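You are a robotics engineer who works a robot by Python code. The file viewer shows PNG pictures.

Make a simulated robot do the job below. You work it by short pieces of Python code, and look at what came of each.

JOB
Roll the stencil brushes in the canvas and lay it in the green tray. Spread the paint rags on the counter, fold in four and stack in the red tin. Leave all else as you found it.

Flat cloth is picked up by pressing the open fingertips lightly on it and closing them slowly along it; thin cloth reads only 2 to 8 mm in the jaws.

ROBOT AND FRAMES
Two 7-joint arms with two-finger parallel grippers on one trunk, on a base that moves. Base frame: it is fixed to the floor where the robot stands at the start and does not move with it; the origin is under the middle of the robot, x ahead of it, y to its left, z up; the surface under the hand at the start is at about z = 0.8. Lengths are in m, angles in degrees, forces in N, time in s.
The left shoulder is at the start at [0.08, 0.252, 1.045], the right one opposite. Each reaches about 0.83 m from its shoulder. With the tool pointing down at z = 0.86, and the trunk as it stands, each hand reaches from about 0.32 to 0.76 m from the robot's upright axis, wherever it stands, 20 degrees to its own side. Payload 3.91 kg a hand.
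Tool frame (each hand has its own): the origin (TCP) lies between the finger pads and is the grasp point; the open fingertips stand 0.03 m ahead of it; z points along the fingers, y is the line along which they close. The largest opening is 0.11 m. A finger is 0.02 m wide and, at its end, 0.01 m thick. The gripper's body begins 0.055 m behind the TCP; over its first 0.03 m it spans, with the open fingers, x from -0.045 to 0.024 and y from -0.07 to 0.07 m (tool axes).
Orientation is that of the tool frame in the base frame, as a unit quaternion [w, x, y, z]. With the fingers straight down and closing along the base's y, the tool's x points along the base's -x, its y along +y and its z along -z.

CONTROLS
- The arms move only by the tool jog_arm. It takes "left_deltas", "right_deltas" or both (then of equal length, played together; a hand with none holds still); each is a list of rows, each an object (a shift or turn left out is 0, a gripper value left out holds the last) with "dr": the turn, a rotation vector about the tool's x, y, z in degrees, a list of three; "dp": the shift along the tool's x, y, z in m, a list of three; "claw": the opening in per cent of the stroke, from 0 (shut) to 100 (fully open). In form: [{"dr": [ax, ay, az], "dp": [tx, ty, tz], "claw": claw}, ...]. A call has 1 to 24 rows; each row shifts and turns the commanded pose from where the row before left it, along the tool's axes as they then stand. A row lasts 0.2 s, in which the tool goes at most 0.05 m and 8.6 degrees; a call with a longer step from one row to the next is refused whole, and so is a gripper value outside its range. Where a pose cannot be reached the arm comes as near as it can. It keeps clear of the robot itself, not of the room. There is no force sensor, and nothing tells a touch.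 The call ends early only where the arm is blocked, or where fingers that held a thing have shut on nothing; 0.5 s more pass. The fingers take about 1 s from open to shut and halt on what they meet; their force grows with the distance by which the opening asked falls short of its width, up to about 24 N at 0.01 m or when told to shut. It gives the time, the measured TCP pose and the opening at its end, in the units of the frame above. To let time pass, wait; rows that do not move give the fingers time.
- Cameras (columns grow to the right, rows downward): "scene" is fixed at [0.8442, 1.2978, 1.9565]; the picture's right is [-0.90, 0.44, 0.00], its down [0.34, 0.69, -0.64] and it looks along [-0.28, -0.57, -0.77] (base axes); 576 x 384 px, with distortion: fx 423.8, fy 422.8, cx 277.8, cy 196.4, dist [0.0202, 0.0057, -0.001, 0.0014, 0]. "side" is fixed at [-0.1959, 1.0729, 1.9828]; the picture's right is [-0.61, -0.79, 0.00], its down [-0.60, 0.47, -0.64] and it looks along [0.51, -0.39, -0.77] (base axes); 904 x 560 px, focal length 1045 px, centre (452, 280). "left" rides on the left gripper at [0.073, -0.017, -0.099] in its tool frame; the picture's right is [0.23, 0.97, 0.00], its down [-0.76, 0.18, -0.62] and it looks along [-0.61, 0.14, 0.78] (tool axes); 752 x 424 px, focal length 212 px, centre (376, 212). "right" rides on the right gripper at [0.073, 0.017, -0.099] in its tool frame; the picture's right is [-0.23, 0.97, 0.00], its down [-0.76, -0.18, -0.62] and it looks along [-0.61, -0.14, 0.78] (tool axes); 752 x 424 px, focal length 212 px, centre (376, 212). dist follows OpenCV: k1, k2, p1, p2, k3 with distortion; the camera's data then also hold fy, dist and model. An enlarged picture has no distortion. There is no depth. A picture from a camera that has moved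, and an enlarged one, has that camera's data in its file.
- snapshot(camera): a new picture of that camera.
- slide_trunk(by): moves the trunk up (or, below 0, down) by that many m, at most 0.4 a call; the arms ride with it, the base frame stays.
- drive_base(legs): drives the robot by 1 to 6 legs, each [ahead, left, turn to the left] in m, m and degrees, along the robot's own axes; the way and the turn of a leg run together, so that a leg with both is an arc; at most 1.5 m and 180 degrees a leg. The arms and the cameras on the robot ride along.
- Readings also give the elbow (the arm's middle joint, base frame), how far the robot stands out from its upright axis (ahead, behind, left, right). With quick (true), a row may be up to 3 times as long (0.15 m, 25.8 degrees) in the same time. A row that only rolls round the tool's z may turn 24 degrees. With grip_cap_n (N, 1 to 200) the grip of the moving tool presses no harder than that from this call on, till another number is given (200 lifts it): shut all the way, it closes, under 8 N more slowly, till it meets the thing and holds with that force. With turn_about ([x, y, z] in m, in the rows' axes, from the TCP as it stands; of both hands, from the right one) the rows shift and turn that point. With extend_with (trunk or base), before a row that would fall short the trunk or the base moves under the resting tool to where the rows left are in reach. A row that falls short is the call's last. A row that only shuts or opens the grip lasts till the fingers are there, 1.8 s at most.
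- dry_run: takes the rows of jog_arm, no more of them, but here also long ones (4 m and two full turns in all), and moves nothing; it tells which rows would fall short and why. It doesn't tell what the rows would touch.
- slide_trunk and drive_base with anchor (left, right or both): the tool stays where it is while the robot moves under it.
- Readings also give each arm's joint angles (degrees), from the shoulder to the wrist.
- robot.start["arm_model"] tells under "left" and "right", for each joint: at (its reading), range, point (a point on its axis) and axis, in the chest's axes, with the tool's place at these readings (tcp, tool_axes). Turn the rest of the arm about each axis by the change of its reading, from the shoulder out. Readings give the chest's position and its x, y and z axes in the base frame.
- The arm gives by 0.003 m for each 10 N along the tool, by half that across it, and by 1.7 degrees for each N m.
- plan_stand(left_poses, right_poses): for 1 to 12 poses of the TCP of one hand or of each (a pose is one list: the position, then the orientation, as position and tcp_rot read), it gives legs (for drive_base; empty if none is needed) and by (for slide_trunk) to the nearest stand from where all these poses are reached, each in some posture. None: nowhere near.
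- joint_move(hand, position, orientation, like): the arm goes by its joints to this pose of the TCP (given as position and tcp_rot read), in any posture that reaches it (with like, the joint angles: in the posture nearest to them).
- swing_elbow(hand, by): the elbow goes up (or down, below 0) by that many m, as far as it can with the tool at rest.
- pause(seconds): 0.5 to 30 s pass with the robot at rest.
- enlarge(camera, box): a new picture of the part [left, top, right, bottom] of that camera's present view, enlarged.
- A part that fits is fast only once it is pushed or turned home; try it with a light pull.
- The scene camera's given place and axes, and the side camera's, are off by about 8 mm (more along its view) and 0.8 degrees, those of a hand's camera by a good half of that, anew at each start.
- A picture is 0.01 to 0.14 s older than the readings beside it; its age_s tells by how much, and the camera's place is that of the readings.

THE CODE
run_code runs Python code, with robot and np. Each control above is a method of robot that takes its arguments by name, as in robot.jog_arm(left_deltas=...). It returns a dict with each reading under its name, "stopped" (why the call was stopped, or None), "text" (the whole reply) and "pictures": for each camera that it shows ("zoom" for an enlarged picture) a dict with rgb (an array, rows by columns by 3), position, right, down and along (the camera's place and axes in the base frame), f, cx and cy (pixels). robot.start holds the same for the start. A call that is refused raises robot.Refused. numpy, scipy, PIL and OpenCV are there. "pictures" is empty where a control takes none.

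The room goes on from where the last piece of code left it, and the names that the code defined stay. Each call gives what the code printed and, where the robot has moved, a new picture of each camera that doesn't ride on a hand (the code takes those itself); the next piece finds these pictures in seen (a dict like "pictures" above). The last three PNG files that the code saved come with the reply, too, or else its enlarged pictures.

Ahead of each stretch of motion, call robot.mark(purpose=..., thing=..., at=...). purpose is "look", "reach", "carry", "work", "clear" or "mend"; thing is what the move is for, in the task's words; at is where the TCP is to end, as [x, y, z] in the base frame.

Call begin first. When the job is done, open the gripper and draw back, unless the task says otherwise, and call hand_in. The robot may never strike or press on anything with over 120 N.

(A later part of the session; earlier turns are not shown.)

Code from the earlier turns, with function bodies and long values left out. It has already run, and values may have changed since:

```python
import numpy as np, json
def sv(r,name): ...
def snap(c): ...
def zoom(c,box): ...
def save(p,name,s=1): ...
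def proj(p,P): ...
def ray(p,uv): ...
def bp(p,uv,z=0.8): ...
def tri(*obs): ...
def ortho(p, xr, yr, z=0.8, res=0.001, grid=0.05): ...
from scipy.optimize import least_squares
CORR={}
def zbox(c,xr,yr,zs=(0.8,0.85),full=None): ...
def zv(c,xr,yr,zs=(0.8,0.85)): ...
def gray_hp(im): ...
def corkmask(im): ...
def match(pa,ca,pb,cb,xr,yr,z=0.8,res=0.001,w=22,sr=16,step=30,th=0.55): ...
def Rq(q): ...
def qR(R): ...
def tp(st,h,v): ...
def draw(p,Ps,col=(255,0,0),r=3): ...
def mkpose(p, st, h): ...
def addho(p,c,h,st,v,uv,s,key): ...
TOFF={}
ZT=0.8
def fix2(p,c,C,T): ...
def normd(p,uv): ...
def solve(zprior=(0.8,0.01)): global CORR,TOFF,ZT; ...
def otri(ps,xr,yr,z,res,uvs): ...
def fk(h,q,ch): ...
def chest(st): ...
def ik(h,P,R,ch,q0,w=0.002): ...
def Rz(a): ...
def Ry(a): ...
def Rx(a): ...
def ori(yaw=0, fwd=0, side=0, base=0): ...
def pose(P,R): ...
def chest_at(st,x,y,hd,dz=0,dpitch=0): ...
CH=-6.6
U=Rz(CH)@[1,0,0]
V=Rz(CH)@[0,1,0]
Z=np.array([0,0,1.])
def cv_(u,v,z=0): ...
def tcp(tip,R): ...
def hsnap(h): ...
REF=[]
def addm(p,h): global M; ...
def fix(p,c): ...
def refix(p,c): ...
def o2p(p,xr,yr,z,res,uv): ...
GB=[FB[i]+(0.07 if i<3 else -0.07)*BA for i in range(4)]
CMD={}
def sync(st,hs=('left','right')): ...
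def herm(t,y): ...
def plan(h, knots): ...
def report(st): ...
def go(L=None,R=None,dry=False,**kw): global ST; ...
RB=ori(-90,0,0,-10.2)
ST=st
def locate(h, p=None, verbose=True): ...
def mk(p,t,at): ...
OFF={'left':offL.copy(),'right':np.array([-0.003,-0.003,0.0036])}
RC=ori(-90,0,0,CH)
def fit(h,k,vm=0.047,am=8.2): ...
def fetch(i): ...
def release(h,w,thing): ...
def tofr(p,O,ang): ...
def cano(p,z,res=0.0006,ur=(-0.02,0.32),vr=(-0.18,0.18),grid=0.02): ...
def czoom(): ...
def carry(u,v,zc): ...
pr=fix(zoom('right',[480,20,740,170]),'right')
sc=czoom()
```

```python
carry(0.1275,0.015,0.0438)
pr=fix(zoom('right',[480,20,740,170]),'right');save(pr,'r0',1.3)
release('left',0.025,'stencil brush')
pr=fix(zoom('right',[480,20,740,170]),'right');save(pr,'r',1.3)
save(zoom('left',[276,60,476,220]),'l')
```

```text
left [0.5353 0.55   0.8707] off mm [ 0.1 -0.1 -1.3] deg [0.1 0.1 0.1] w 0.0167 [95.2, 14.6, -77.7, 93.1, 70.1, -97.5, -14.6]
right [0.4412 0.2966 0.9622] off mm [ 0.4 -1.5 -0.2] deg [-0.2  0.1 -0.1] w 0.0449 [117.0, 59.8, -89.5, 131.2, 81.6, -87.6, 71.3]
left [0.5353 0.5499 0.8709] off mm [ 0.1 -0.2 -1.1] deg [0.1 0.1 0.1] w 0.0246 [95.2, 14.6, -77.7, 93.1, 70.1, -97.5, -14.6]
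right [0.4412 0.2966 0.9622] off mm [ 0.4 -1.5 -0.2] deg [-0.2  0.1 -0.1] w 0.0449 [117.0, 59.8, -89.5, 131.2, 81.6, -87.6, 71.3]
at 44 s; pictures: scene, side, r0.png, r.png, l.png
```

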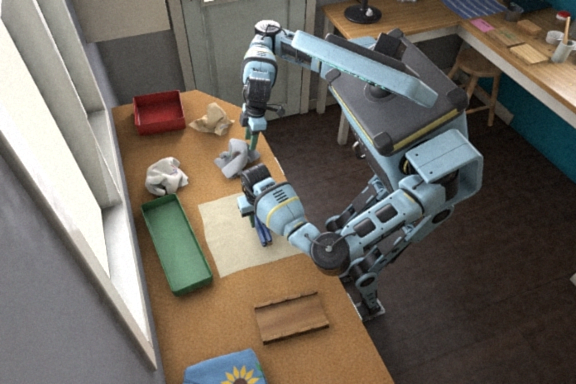

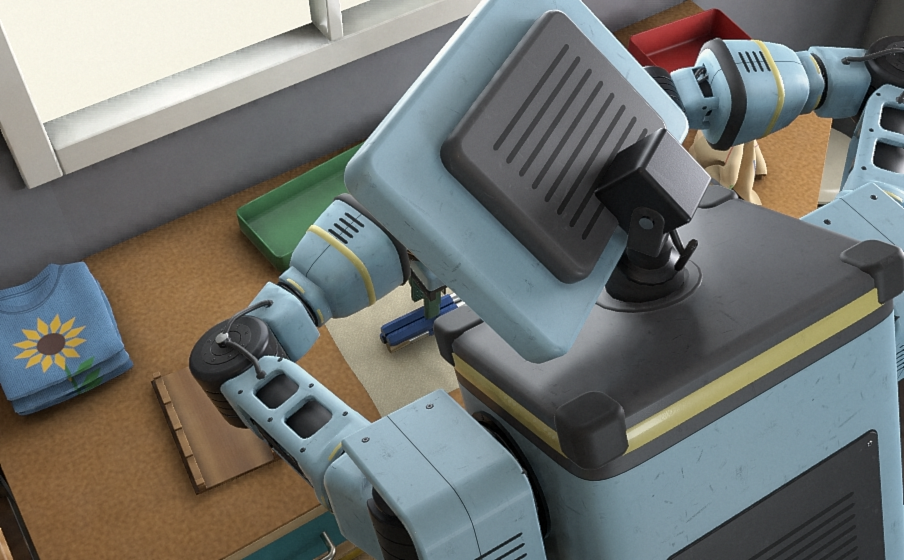

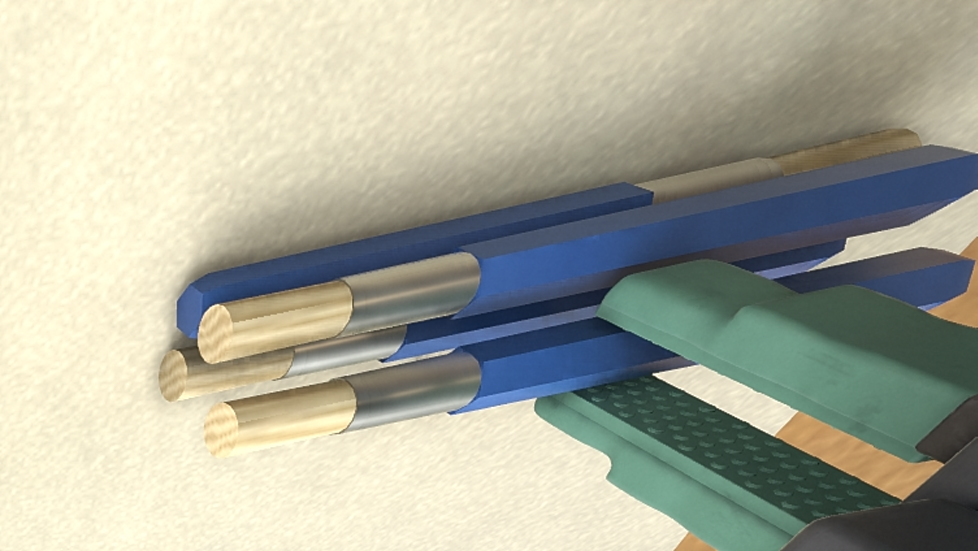

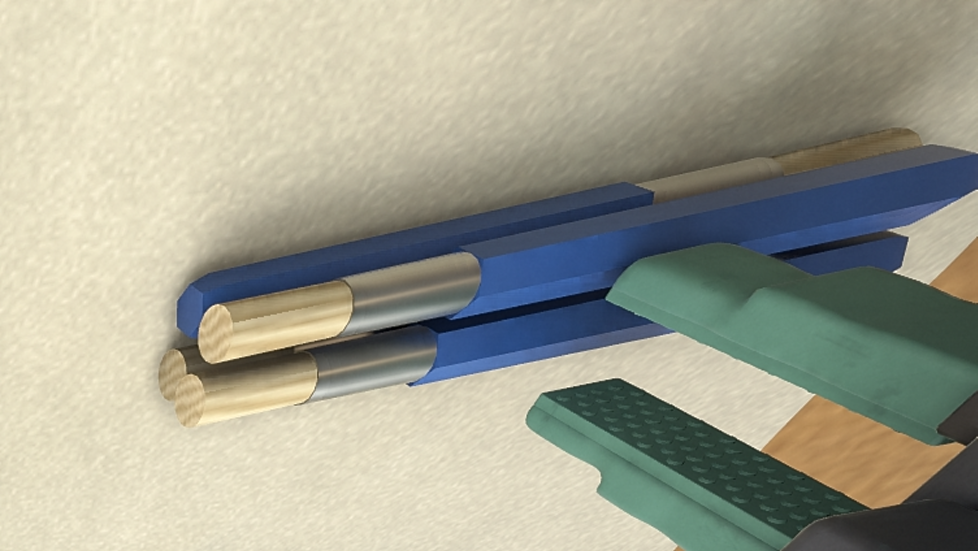

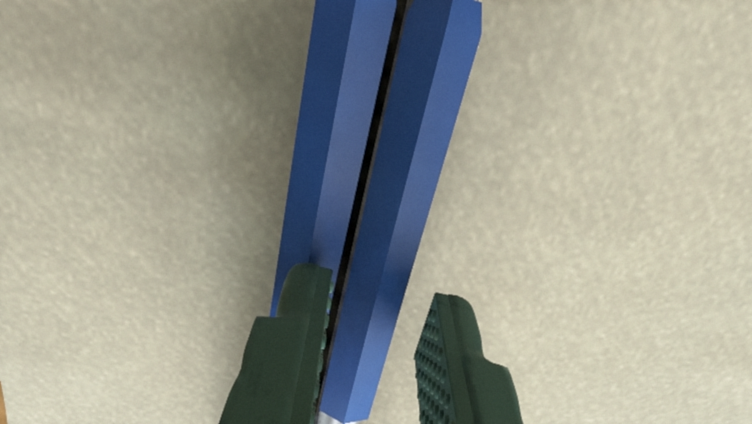

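```python
def edgeTCP(Pc,R):
    # TCP that puts the lowest edge of the fingertips at Pc
    s=-np.sign(R[2,0]) if abs(R[2,0])>0.02 else 0
    return np.array(Pc)-0.03*R[:,2]-s*0.01*R[:,0]
Rn=ori(0,35,0,CH)
HL=edgeTCP(cv_(0.011,0.119,0.016),Rn)-OFF['left'];HR=edgeTCP(cv_(0.012,-0.119,0.016),Rn)-OFF['right']
P0=CMD['left'][0]
kL=fit('left',[(2,P0+[0,0,0.025],RC,None),(11,HL+[0.01,0,0.06],ori(-10,28,0,CH),0.04),(4,HL,Rn,None)])
kR=fit('right',[(9,None,None,None),(5,HR+[0,-0.02,0.05],ori(0,25,0,CH),0.04),(4,HR,Rn,None)])
print([a[0] for a in kL],[a[0] for a in kR])
go(L=kL,R=kR,dry=True)
```

```text
[2, 14, 4] [9, 5, 4]
rows 20 max step 0.0378 8.2
left hand would fall short: row 17 (row 17: joint 4 at its end (1 is at the shoulder); short by 0.008 m and 3.0 degrees; another posture of the arm reaches the last pose; with extend_with the robot looks for a place from which the rows are in reach)
at 44 s; pictures: scene, side
```

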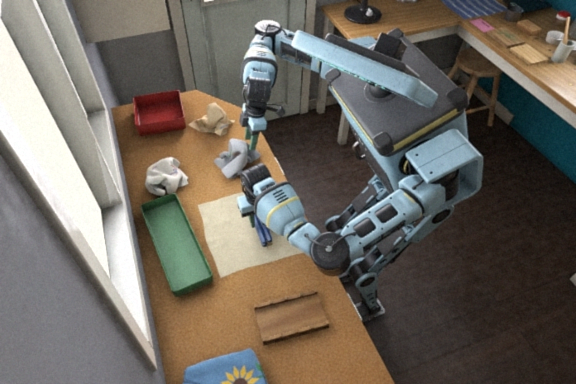

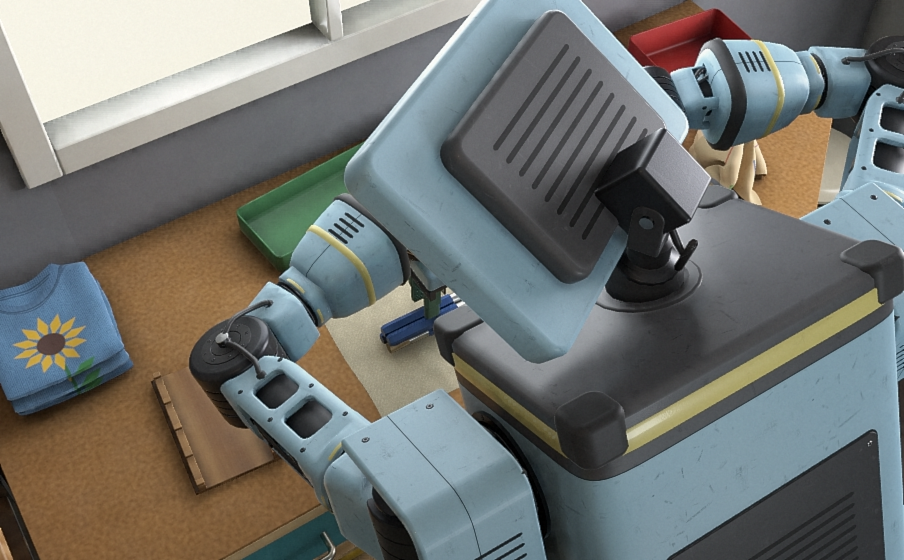

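```python
Rn=ori(0,30,0,CH)
HL=edgeTCP(cv_(0.011,0.119,0.016),Rn)-OFF['left'];HR=edgeTCP(cv_(0.012,-0.119,0.016),Rn)-OFF['right']
kL=fit('left',[(2,P0+[0,0,0.022],RC,None),(12,HL+[0.015,0,0.035],ori(-14,22,0,CH),0.04),(4,HL,Rn,None)])
kR=fit('right',[(8,None,None,None),(6,HR+[0.01,-0.02,0.04],ori(0,22,0,CH),0.04),(4,HR,Rn,None)])
print([a[0] for a in kL],[a[0] for a in kR])
go(L=kL,R=kR,dry=True)
# the whole first flap, as a dry run
def flapk(h,s):
    o=OFF[h];k=[]
    for n,u,z,fw in [(1,0.011,0.002,30),(4,0.022,0.035,24),(4,0.055,0.072,10),(4,0.098,0.084,-8),(4,0.132,0.070,-22),(4,0.146,0.044,-32)]:
        R=ori(0,fw,0,CH);k.append((n,tcp(cv_(u+0.004,s*0.099,z+0.003),R)-o,R,None))
    return k
go(L=[(1,)+a[1:] for a in kL+flapk('left',1)],R=[(1,)+a[1:] for a in kR+flapk('right',-1)],dry=True)
```

```text
[2, 13, 4] [8, 6, 4]
rows 19 max step 0.0317 8.1
every row is in reach
rows 9 max step 0.1513 78.7
every row is in reach
at 44 s; pictures: scene, side
```

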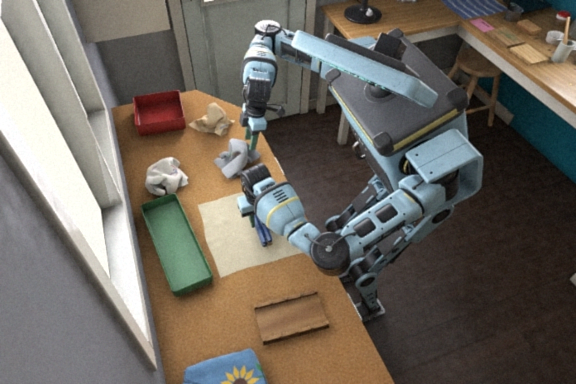

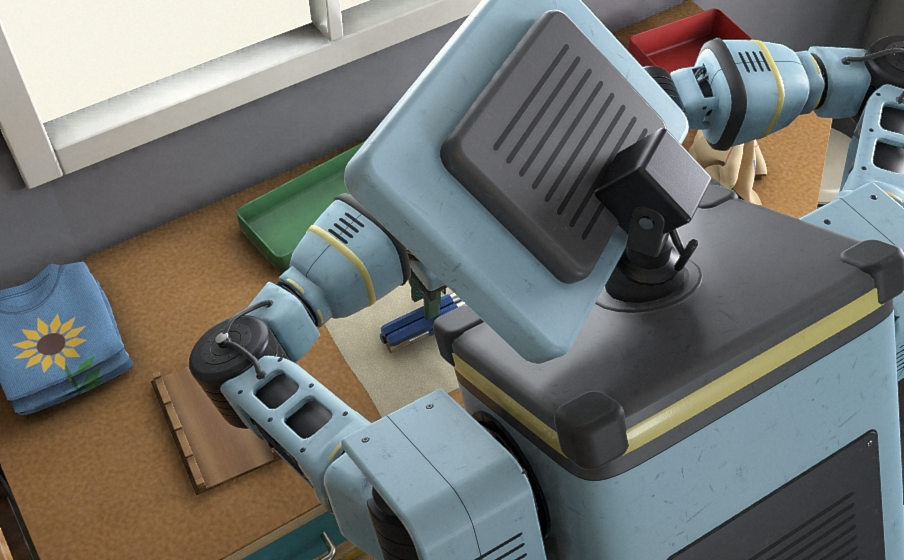

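```python
mk('reach','canvas',HL)
go(L=kL,R=kR)
pl,oL=locate('left');pr,oR=locate('right')
save(np.vstack([pl['rgb'],pr['rgb']]),'hands',1.4)
```

```text
left [0.4254 0.6669 0.8496] off mm [ 0.3 -0.7 -0.6] deg [ 0.  -0.1 -0.2] w 0.0405 [76.5, 36.4, -83.6, 141.3, 25.0, -105.7, 91.5]
right [0.3985 0.4266 0.8433] off mm [ 0.1 -1.6 -0.1] deg [-0.  -0.1  0.1] w 0.0389 [99.8, 34.3, -107.2, 140.3, 32.6, -94.6, 109.6]
left n 30 tip offset mm [-5.1 -3.5 -1.4] rot [-0.46  0.43 -1.08] sd [0.3 0.5 0.5] rms 0.23
right n 12 tip offset mm [ 1.  -2.6  4.1] rot [-0.56  0.04  0.13] sd [0.5 1.1 1.1] rms 0.42
at 48 s; pictures: scene, side, hands.png
```

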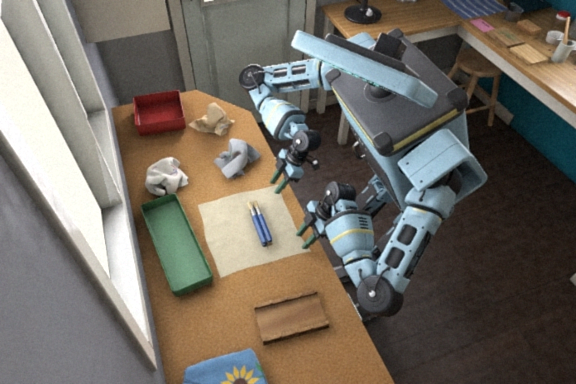

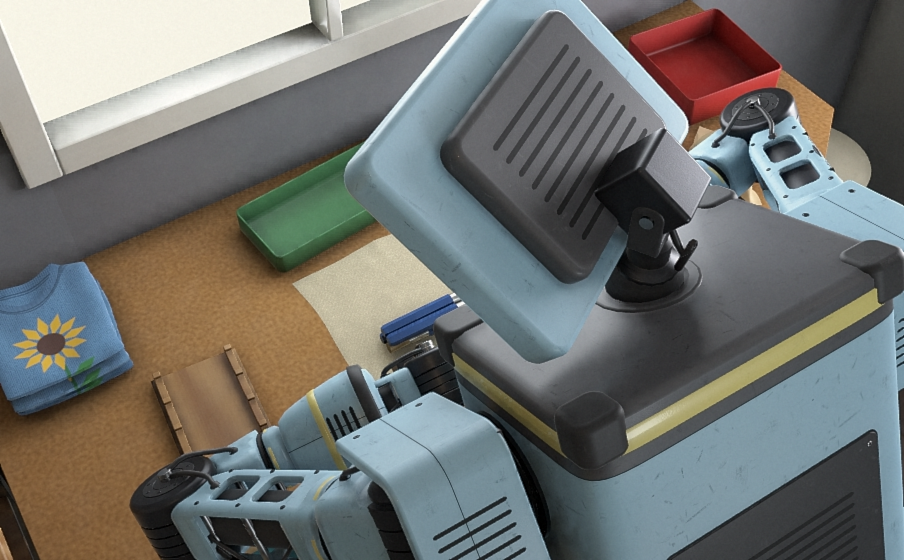

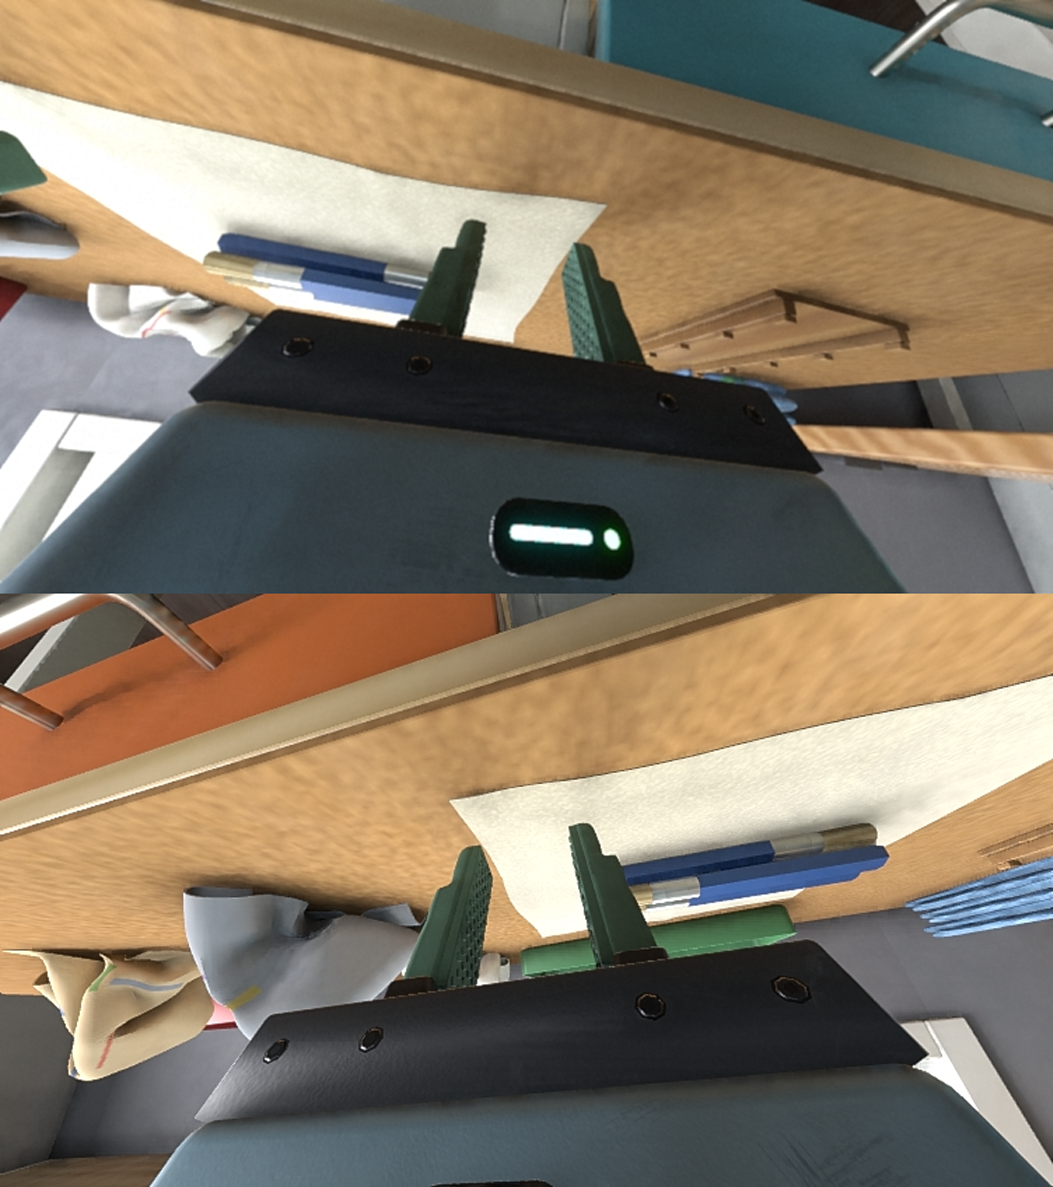

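```python
OFF['left']=oL;OFF['right']=oR
PL=edgeTCP(cv_(0.011,0.119,0.0005),Rn)-oL;PR=edgeTCP(cv_(0.012,-0.119,0.0005),Rn)-oR+[0,0.001,0]
mk('reach','canvas',PL)
go(L=[(3,PL,Rn,None)],R=[(3,PR,Rn,None)])
pl,o1=locate('left');pr,o2=locate('right')
save(np.vstack([zoom('left',[276,100,476,213])['rgb'],zoom('right',[276,100,476,213])['rgb']]),'hands',1.2)
```

```text
left [0.4284 0.6675 0.8356] off mm [-0.  -0.7  1.5] deg [ 0.1  0.  -0.3] w 0.0405 [75.3, 37.0, -84.6, 139.6, 22.9, -103.2, 90.7]
right [0.3957 0.4302 0.8285] off mm [-0.2 -1.5 -0.1] deg [-0.  -0.1  0.1] w 0.0389 [97.8, 33.3, -108.4, 138.9, 30.0, -94.2, 110.0]
left n 26 tip offset mm [-5.3 -3.6 -1. ] rot [-0.5   0.58 -1.07] sd [0.3 0.5 0.5] rms 0.29
few matches 5
at 49 s; pictures: scene, side, hands.png
```

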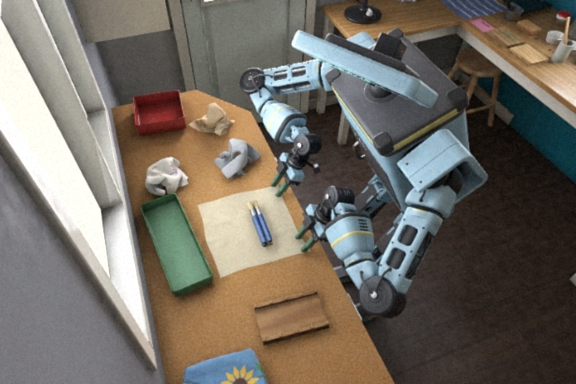

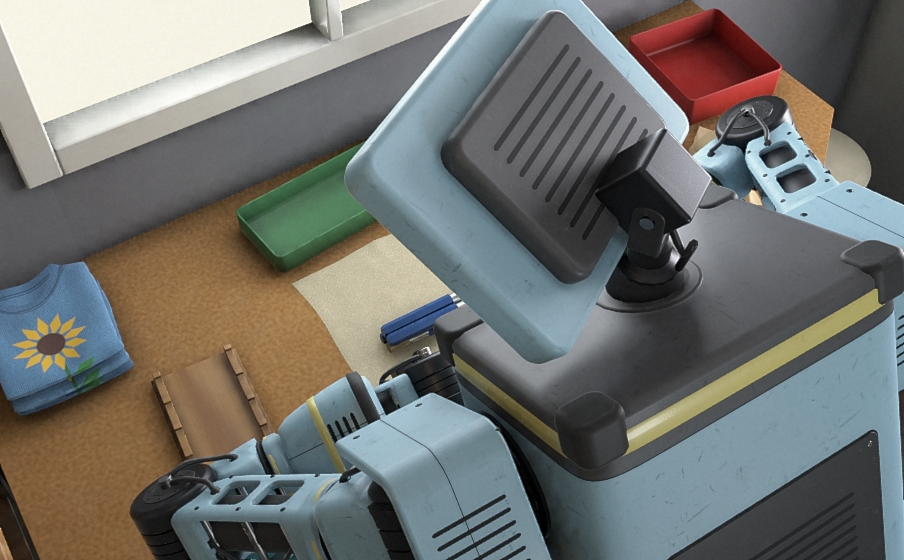

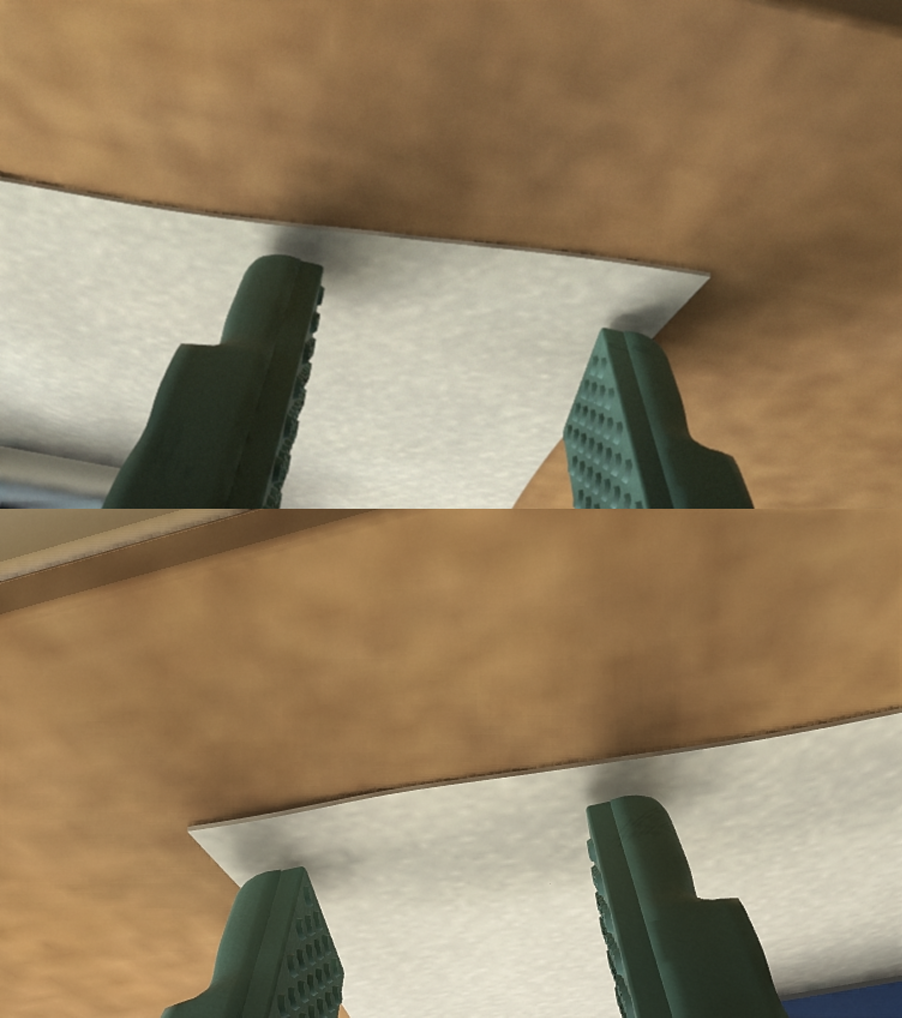

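```python
def locate(h,p=None,verbose=True,w=12,step=12,rad=0.28):
    p=p or hsnap(h);ms=[];c0=np.array(p['position'])
    tip=tp(ST,h,(0,0,0.03))
    TOFF[p['key']]=np.r_[OFF[h],0,0,0]
    for rep in range(2):
        ms=[]
        for xr,yr,a in REF:
            x2=(max(xr[0]-0.03,tip[0]-rad),min(xr[1]+0.03,tip[0]+rad));y2=(max(yr[0]-0.03,tip[1]-rad),min(yr[1]+0.03,tip[1]+rad))
            if x2[1]-x2[0]<0.06 or y2[1]-y2[0]<0.06: continue
            ms+=match(a,'scene',p,h,x2,y2,z=ZT,sr=8 if rep==0 else 4,step=step,w=w,th=0.62)
        if len(ms)<8:
            print('few matches',len(ms));return fix(p,h),None
        W=np.array([m[6] for m in ms]);uv=np.array([m[5] for m in ms]);n=np.array([normd(p,u) for u in uv])
        sg=0.0004+0.0006*np.linalg.norm(W-c0,axis=1)/(c0[2]-ZT)/3
        def f(x):
            q=fix2(p,h,CORR,{p['key']:x});d=n@np.stack([q['right'],q['down'],q['along']])
            hit=(q['position']+d*((ZT-q['position'][2])/d[:,2])[:,None])
            return np.r_[((hit-W)[:,:2]/sg[:,None]).ravel(),x[:3]/0.005,x[3:]/np.radians(0.5)]
        s=least_squares(f,TOFF[p['key']],loss='cauchy',f_scale=1.0,x_scale=0.003);TOFF[p['key']]=s.x
    sd=np.sqrt(np.diag(np.linalg.inv(s.jac.T@s.jac)))
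    off=s.x[:3]+np.cross(s.x[3:],tip-c0)
    if verbose: print(h,'n',len(ms),'tip offset mm',np.round(off*1000,1),'rot',np.round(np.degrees(s.x[3:]),2),'sd',np.round(sd[:3]*1000,1),'rms',round(float(np.median(abs(s.fun[:-6]))),2))
    return fix(p,h),off
def lowest(h,off):
    w=ST[h+'_grip_width']/2
    return [round(float(min(tp(ST,h,(a,s*(w+b),0.03))[2] for a in(0.01,-0.01) for b in(0,0.008))+off[2]-ZT)*1000,1) for s in(-1,1)]
for h in('left','right'):
    p,o=locate(h);print(lowest(h,o))
```

```text
left n 107 tip offset mm [-5.2 -3.6 -1.1] rot [-0.48  0.57 -1.02] sd [0.3 0.3 0.3] rms 0.14
[2.3, 2.3]
right n 77 tip offset mm [ 1.1 -2.   5.7] rot [-0.01 -0.13 -0.38] sd [0.3 0.4 0.2] rms 0.14
[2.1, 2.1]
at 49 s; pictures: none, as the robot has not moved
```

```python
OFF['right']=o
PL=CMD['left'][0]+[0,0,0.0004];PR=CMD['right'][0]+[0,0,-0.0018]
mk('work','canvas',PL-0.019*V)
def pinchk(P,R,d,w0,n=8):
    return [(1,P,R,None)]+[(1,P+d*(i+1)/n,R,w0*(1-(i+1)/n)) for i in range(n)]+[(2,None,None,None)]
go(L=pinchk(PL,Rn,-0.019*V,0.04),R=pinchk(PR,Rn,0.019*V,0.04))
def hands(box=None,s=1.2):
    if box: ims=[zoom(h,box)['rgb'] for h in('left','right')]
    else: ims=[snap(h)['rgb'] for h in('left','right')]
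    save(np.vstack(ims),'hands',s)
hands([226,70,526,240]);save(czoom(),'c',1.6)
```

```text
left [0.4262 0.6497 0.8355] off mm [-0.   0.4  1. ] deg [ 0.3 -0.5  0.2] w 0.0073 [75.0, 32.9, -84.8, 137.7, 22.0, -105.8, 91.5]
right [0.3978 0.4485 0.8282] off mm [-0.3 -2.1  1.4] deg [-0.1  0.   0. ] w 0.0079 [97.6, 29.3, -107.9, 136.9, 31.3, -95.8, 111.5]
at 52 s; pictures: scene, side, hands.png, c.png
```

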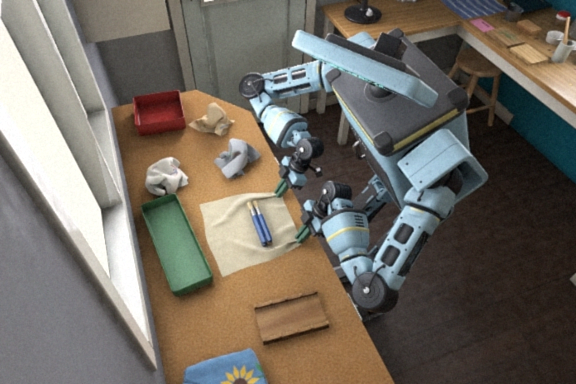

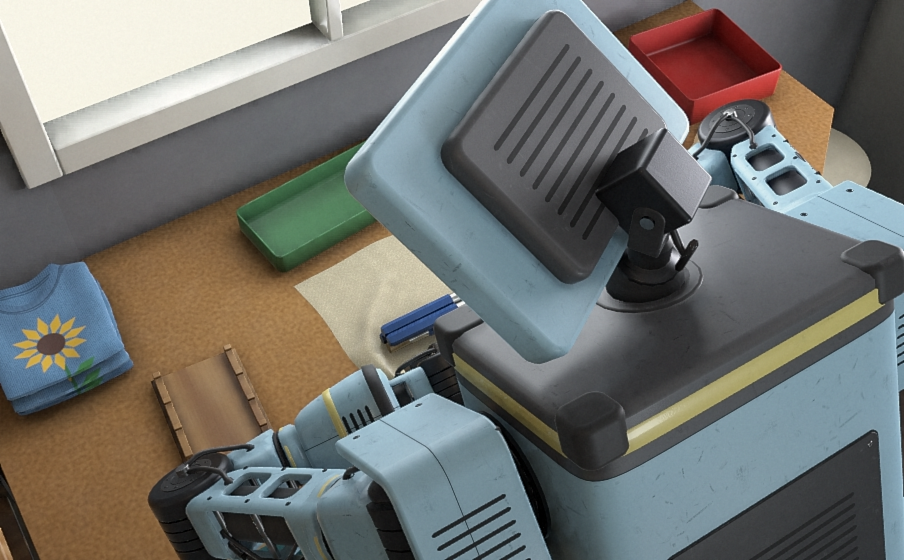

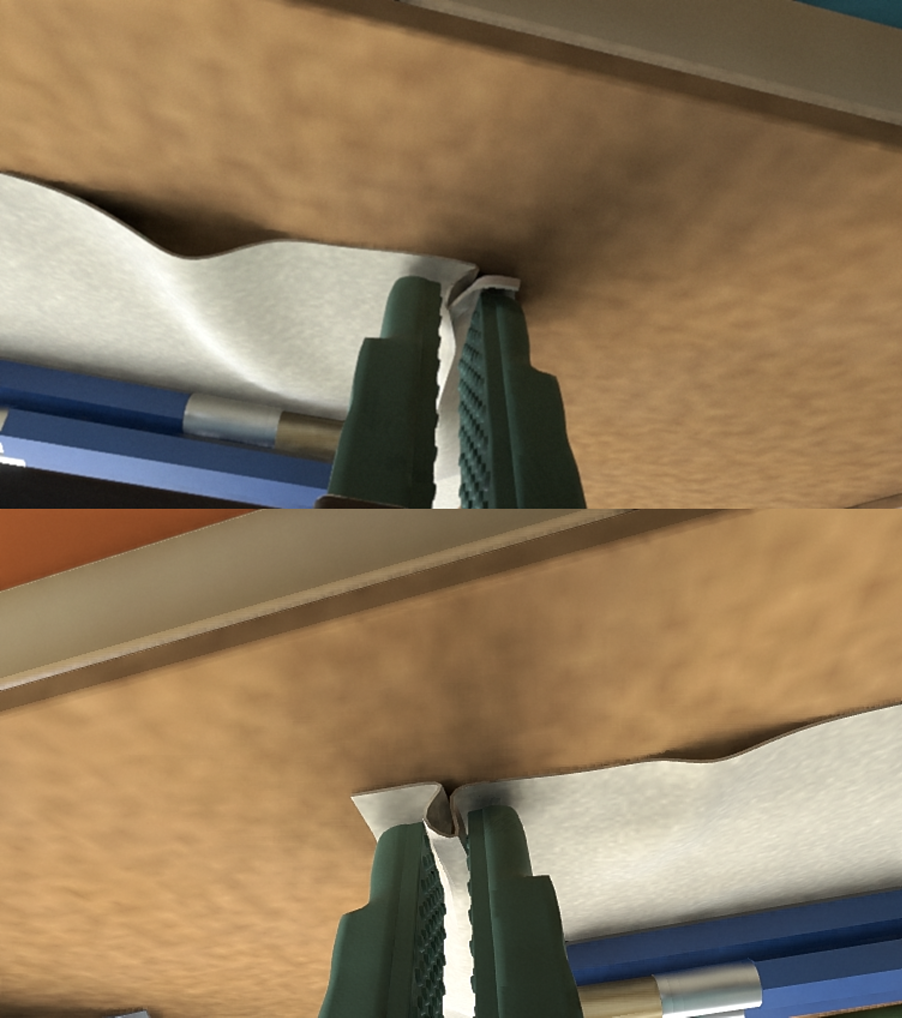

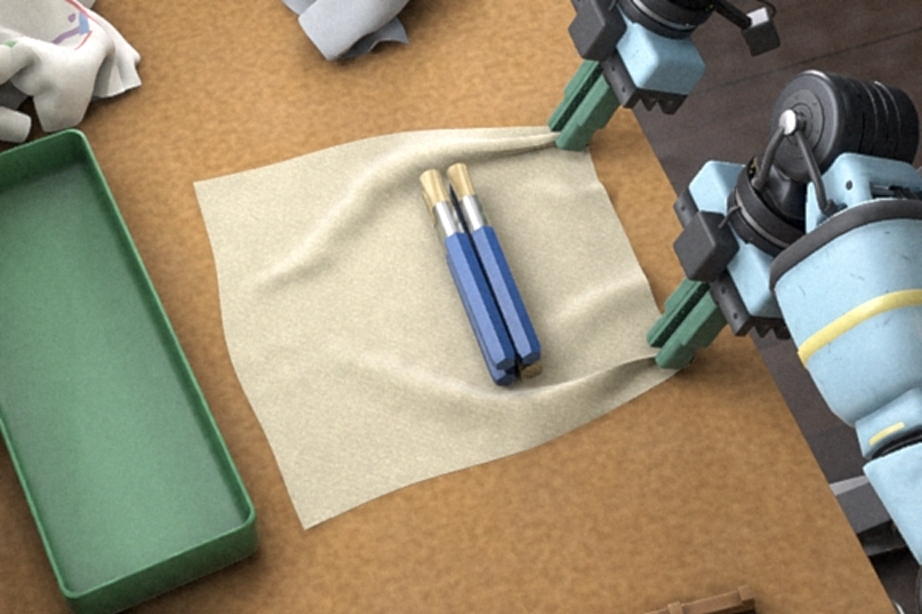

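```python
def flapk(h,s,seq):
    o=OFF[h];k=[]
    for n,u,v,z,fw in seq:
        R=ori(0,fw,0,CH);k.append((n,tcp(cv_(u,s*v,z),R)-o,R,None))
    return k
seq=[(3,0.026,0.103,0.032,24),(3,0.056,0.105,0.068,10),(3,0.098,0.105,0.082,-8)]
kL,kR=fit('left',flapk('left',1,seq)),fit('right',flapk('right',-1,seq))
mk('work','canvas',kL[-1][1])
go(L=kL,R=kR)
hands();save(czoom(),'c',1.6)
```

```text
left [0.5235 0.6426 0.9143] off mm [-0.2 -0.5 -0. ] deg [-0.1 -0.2 -0.2] w 0.007 [98.3, 29.0, -74.4, 103.3, 83.7, -102.2, 72.5]
right [0.4933 0.4317 0.9079] off mm [-0.  -1.2  0.7] deg [ 0.1  0.3 -0.1] w 0.0079 [108.0, 29.6, -87.9, 103.5, 90.6, -92.0, 73.9]
at 54 s; pictures: scene, side, hands.png, c.png
```

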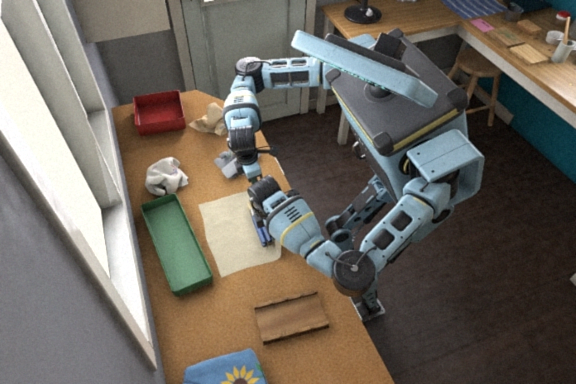

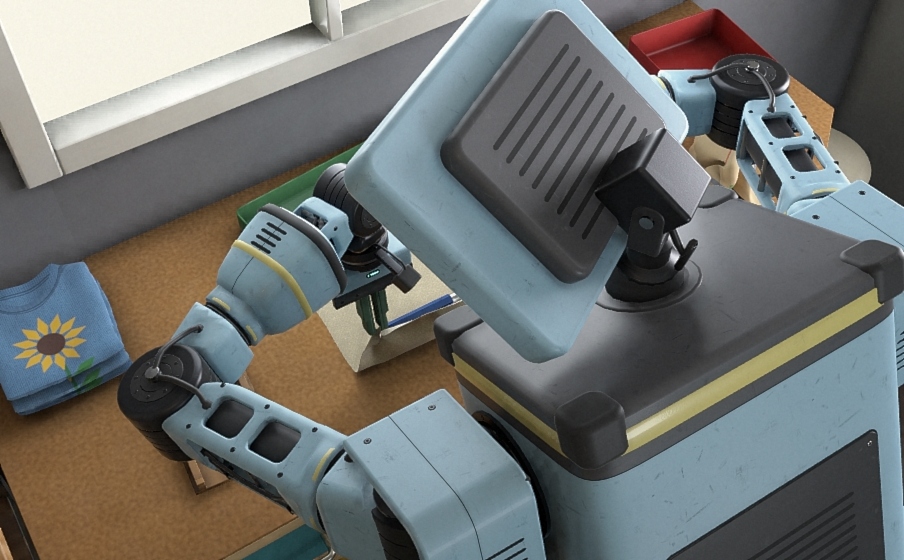

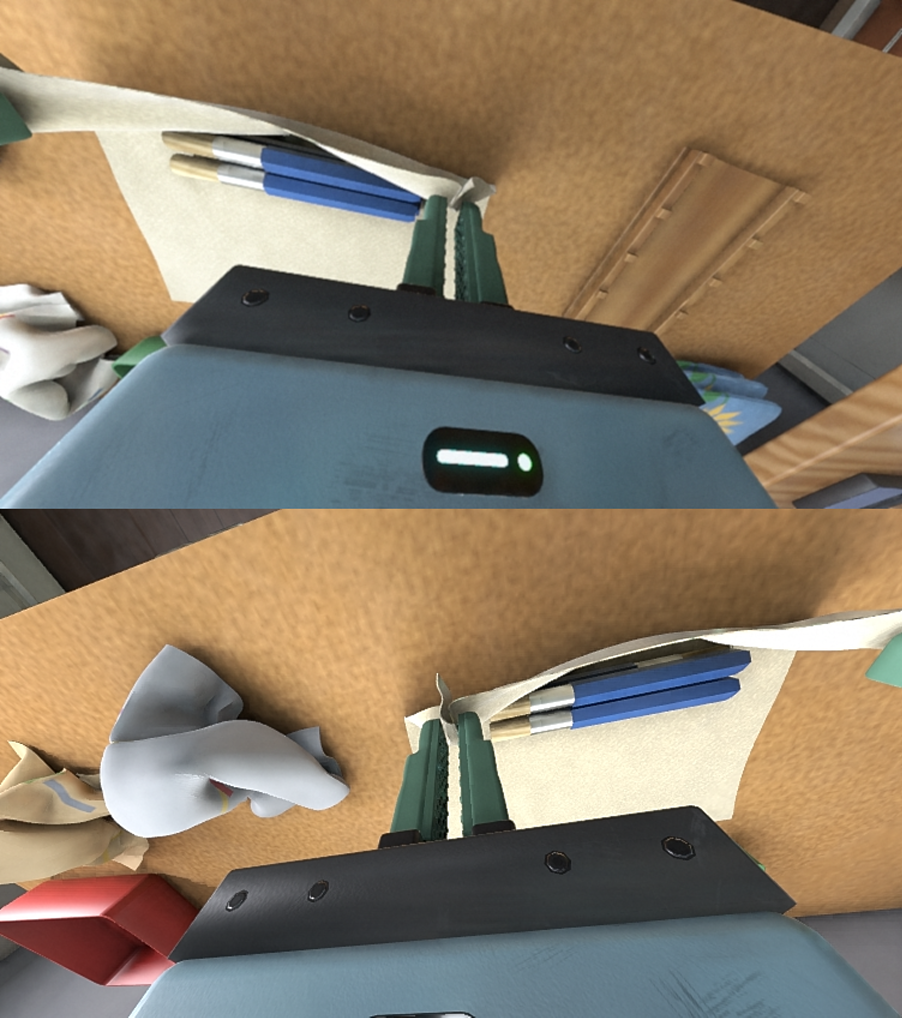

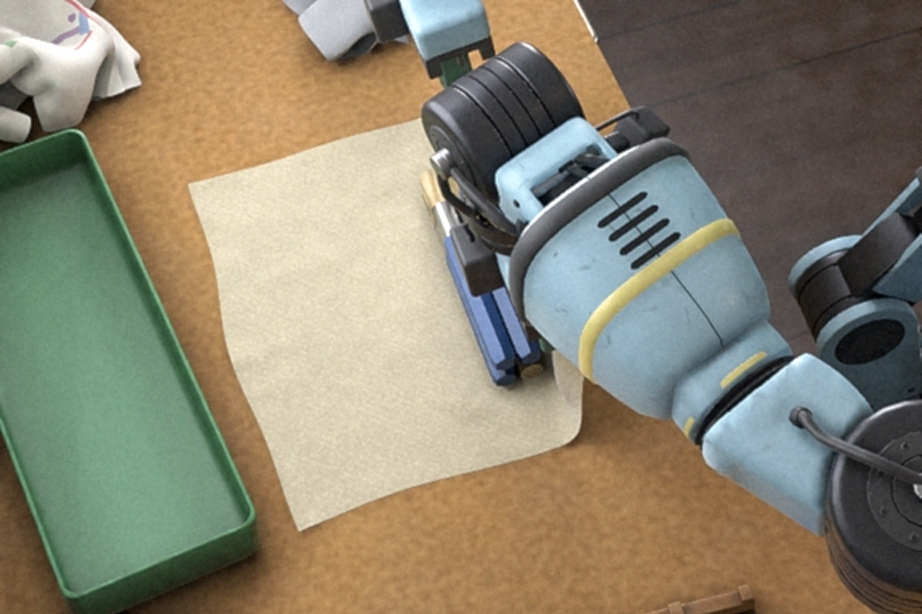

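```python
seq=[(3,0.128,0.107,0.070,-22),(2,0.148,0.108,0.049,-32),(2,0.151,0.108,0.030,-38)]
kL,kR=fit('left',flapk('left',1,seq)),fit('right',flapk('right',-1,seq))
a={'left_deltas':plan('left',kL)[0],'right_deltas':plan('right',kR)[0]}
t=robot.dry_run(**a)['text'];print(t)
if t.startswith('every'):
    mk('work','canvas',kL[-1][1])
    go(L=kL,R=kR)
    hands();save(zoom('side',[300,230,500,400]),'c')
```

```text
every row is in reach
left [0.5908 0.6376 0.8558] off mm [-0.1 -0.7 -0.4] deg [-0.1  0.   0.2] w 0.007 [102.1, 9.8, -88.4, 47.7, 104.6, -109.6, 41.1]
right [0.5598 0.4207 0.8492] off mm [-0.1 -1.5  0.1] deg [0.  0.1 0. ] w 0.0079 [101.7, 9.3, -89.3, 48.4, 104.9, -108.7, 41.5]
at 56 s; pictures: scene, side, hands.png, c.png
```

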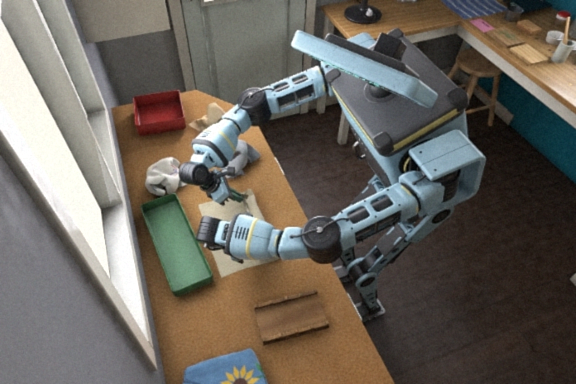

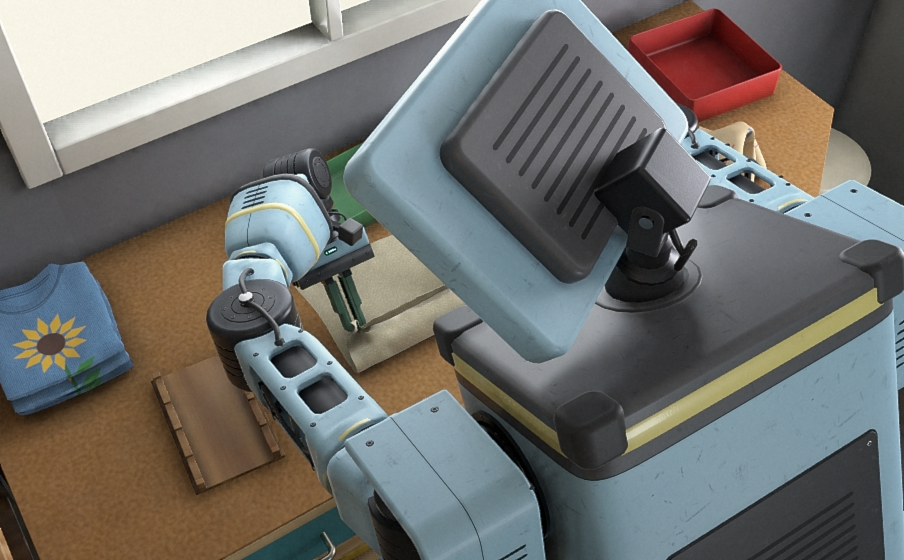

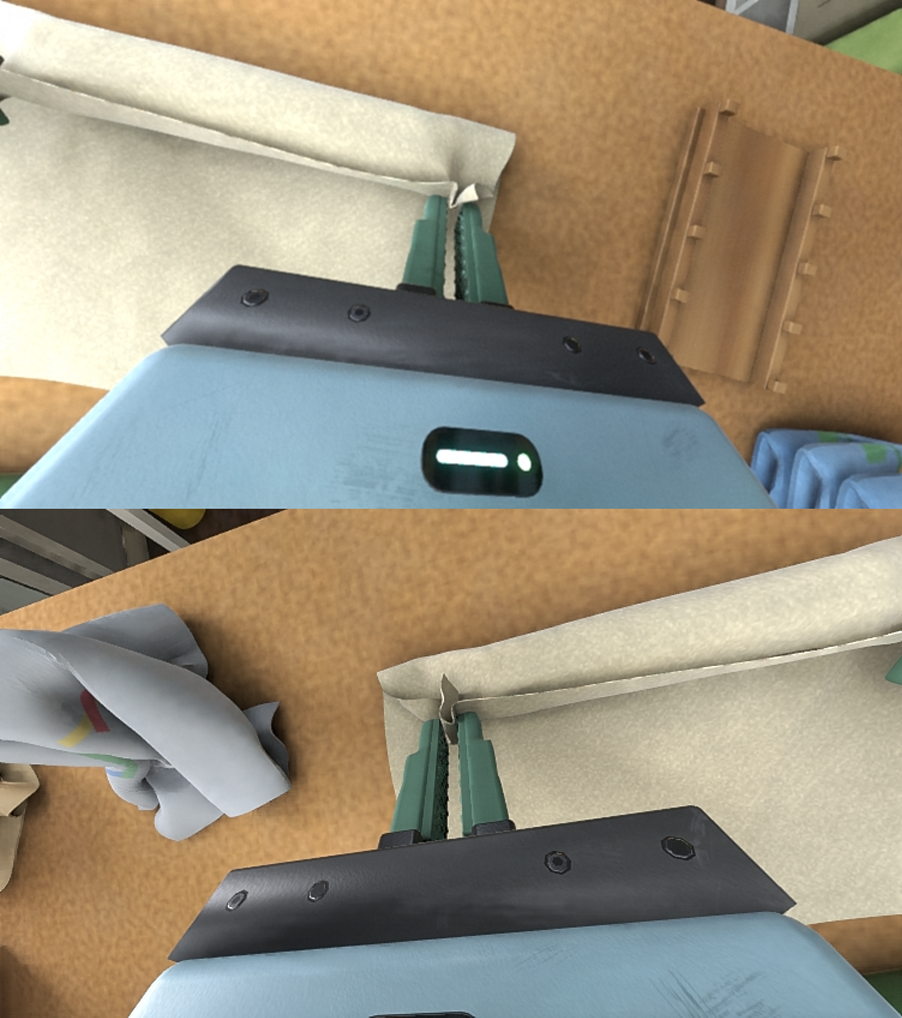

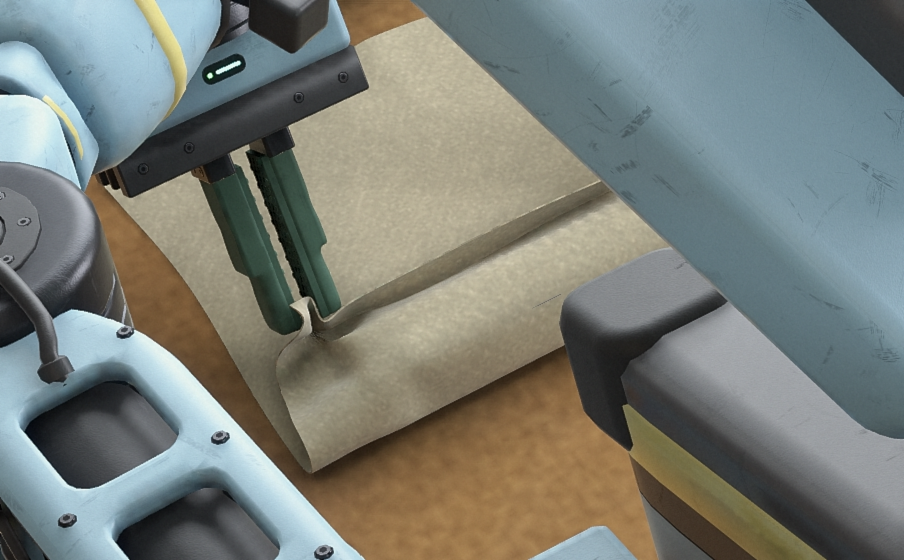

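```python
def relk(h,s):
    P,R=CMD[h]
    R2=ori(0,-15,0,CH)
    return [(3,P+s*0.012*V+0.002*U,R,0.03),(3,P+s*0.02*V+0.025*U+0.008*Z,ori(0,-30,0,CH),0.04),(4,tcp(cv_(0.23,s*0.125,0.06),R2)-OFF[h],R2,None)]
kL,kR=fit('left',relk('left',1)),fit('right',relk('right',-1))
a={'left_deltas':plan('left',kL)[0],'right_deltas':plan('right',kR)[0]}
t=robot.dry_run(**a)['text'];print(t)
if t.startswith('every'):
    mk('clear','canvas',kL[-1][1])
    go(L=kL,R=kR)
    hands();save(zoom('side',[300,230,500,400]),'c')
```

```text
every row is in reach
left [0.6609 0.6467 0.8916] off mm [ 0.2 -0.6  0. ] deg [0.1 0.2 0. ] w 0.0396 [108.0, 14.5, -87.0, 54.8, 93.0, -97.8, 40.9]
right [0.6256 0.3957 0.8845] off mm [-0.1 -1.8  0.1] deg [0.3 0.1 0.1] w 0.0403 [108.3, 14.5, -89.4, 56.3, 94.7, -95.8, 41.8]
at 58 s; pictures: scene, side, hands.png, c.png
```

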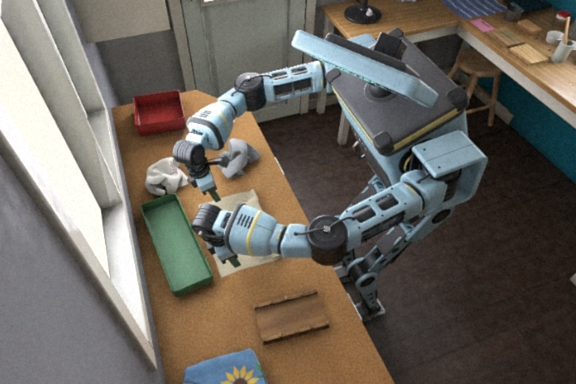

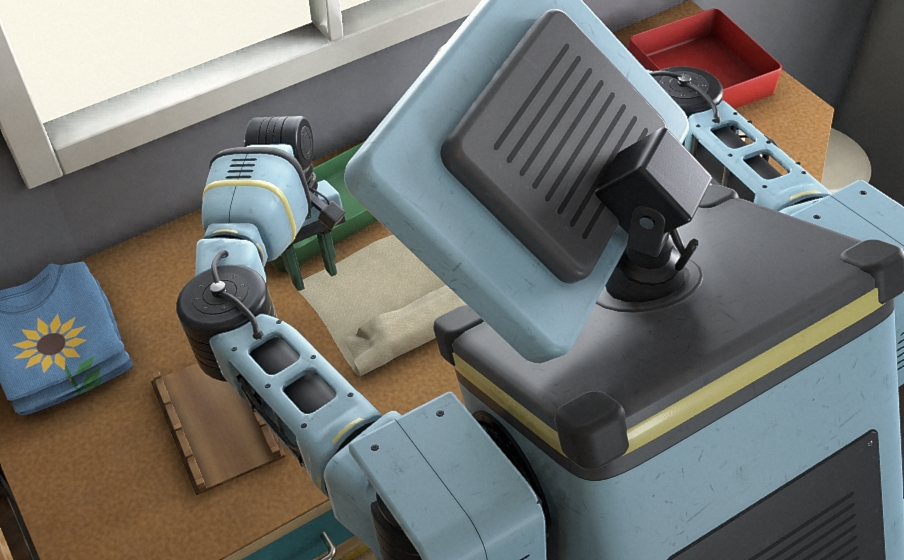

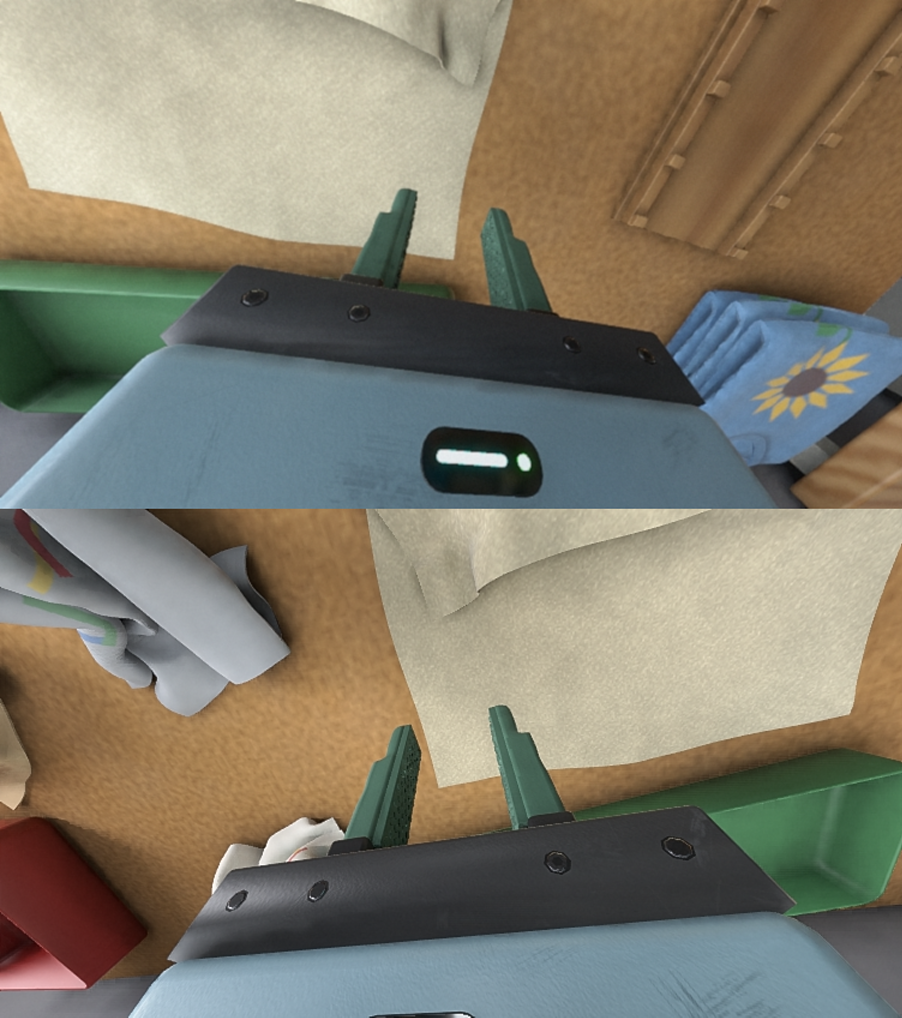

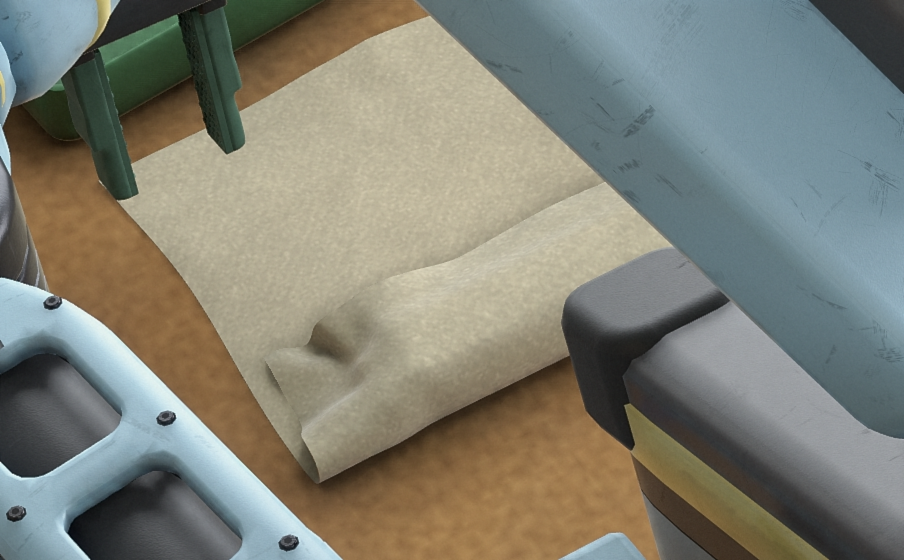

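```python
pl,oL=locate('left');pr,oR=locate('right');OFF['left']=oL;OFF['right']=oR
sd=fix(zoom('side',[280,210,520,400]),'side');sc=czoom()
kw=dict(res=0.0007,ur=(0.04,0.32))
save(np.vstack([np.hstack([cano(p,z,**kw) for p in(pl,pr,sd)]) for z in(0.002,0.02,0.039)]),'c')
save(sc,'sc',1.6)
```

```text
left n 165 tip offset mm [ 0.2  0.7 -3.9] rot [ 0.03 -0.19 -0.07] sd [0.6 0.2 0.3] rms 0.15
right n 180 tip offset mm [-1.8  0.8  7.1] rot [0.35 0.28 0.03] sd [0.4 0.2 0.4] rms 0.14
at 58 s; pictures: c.png, sc.png
```

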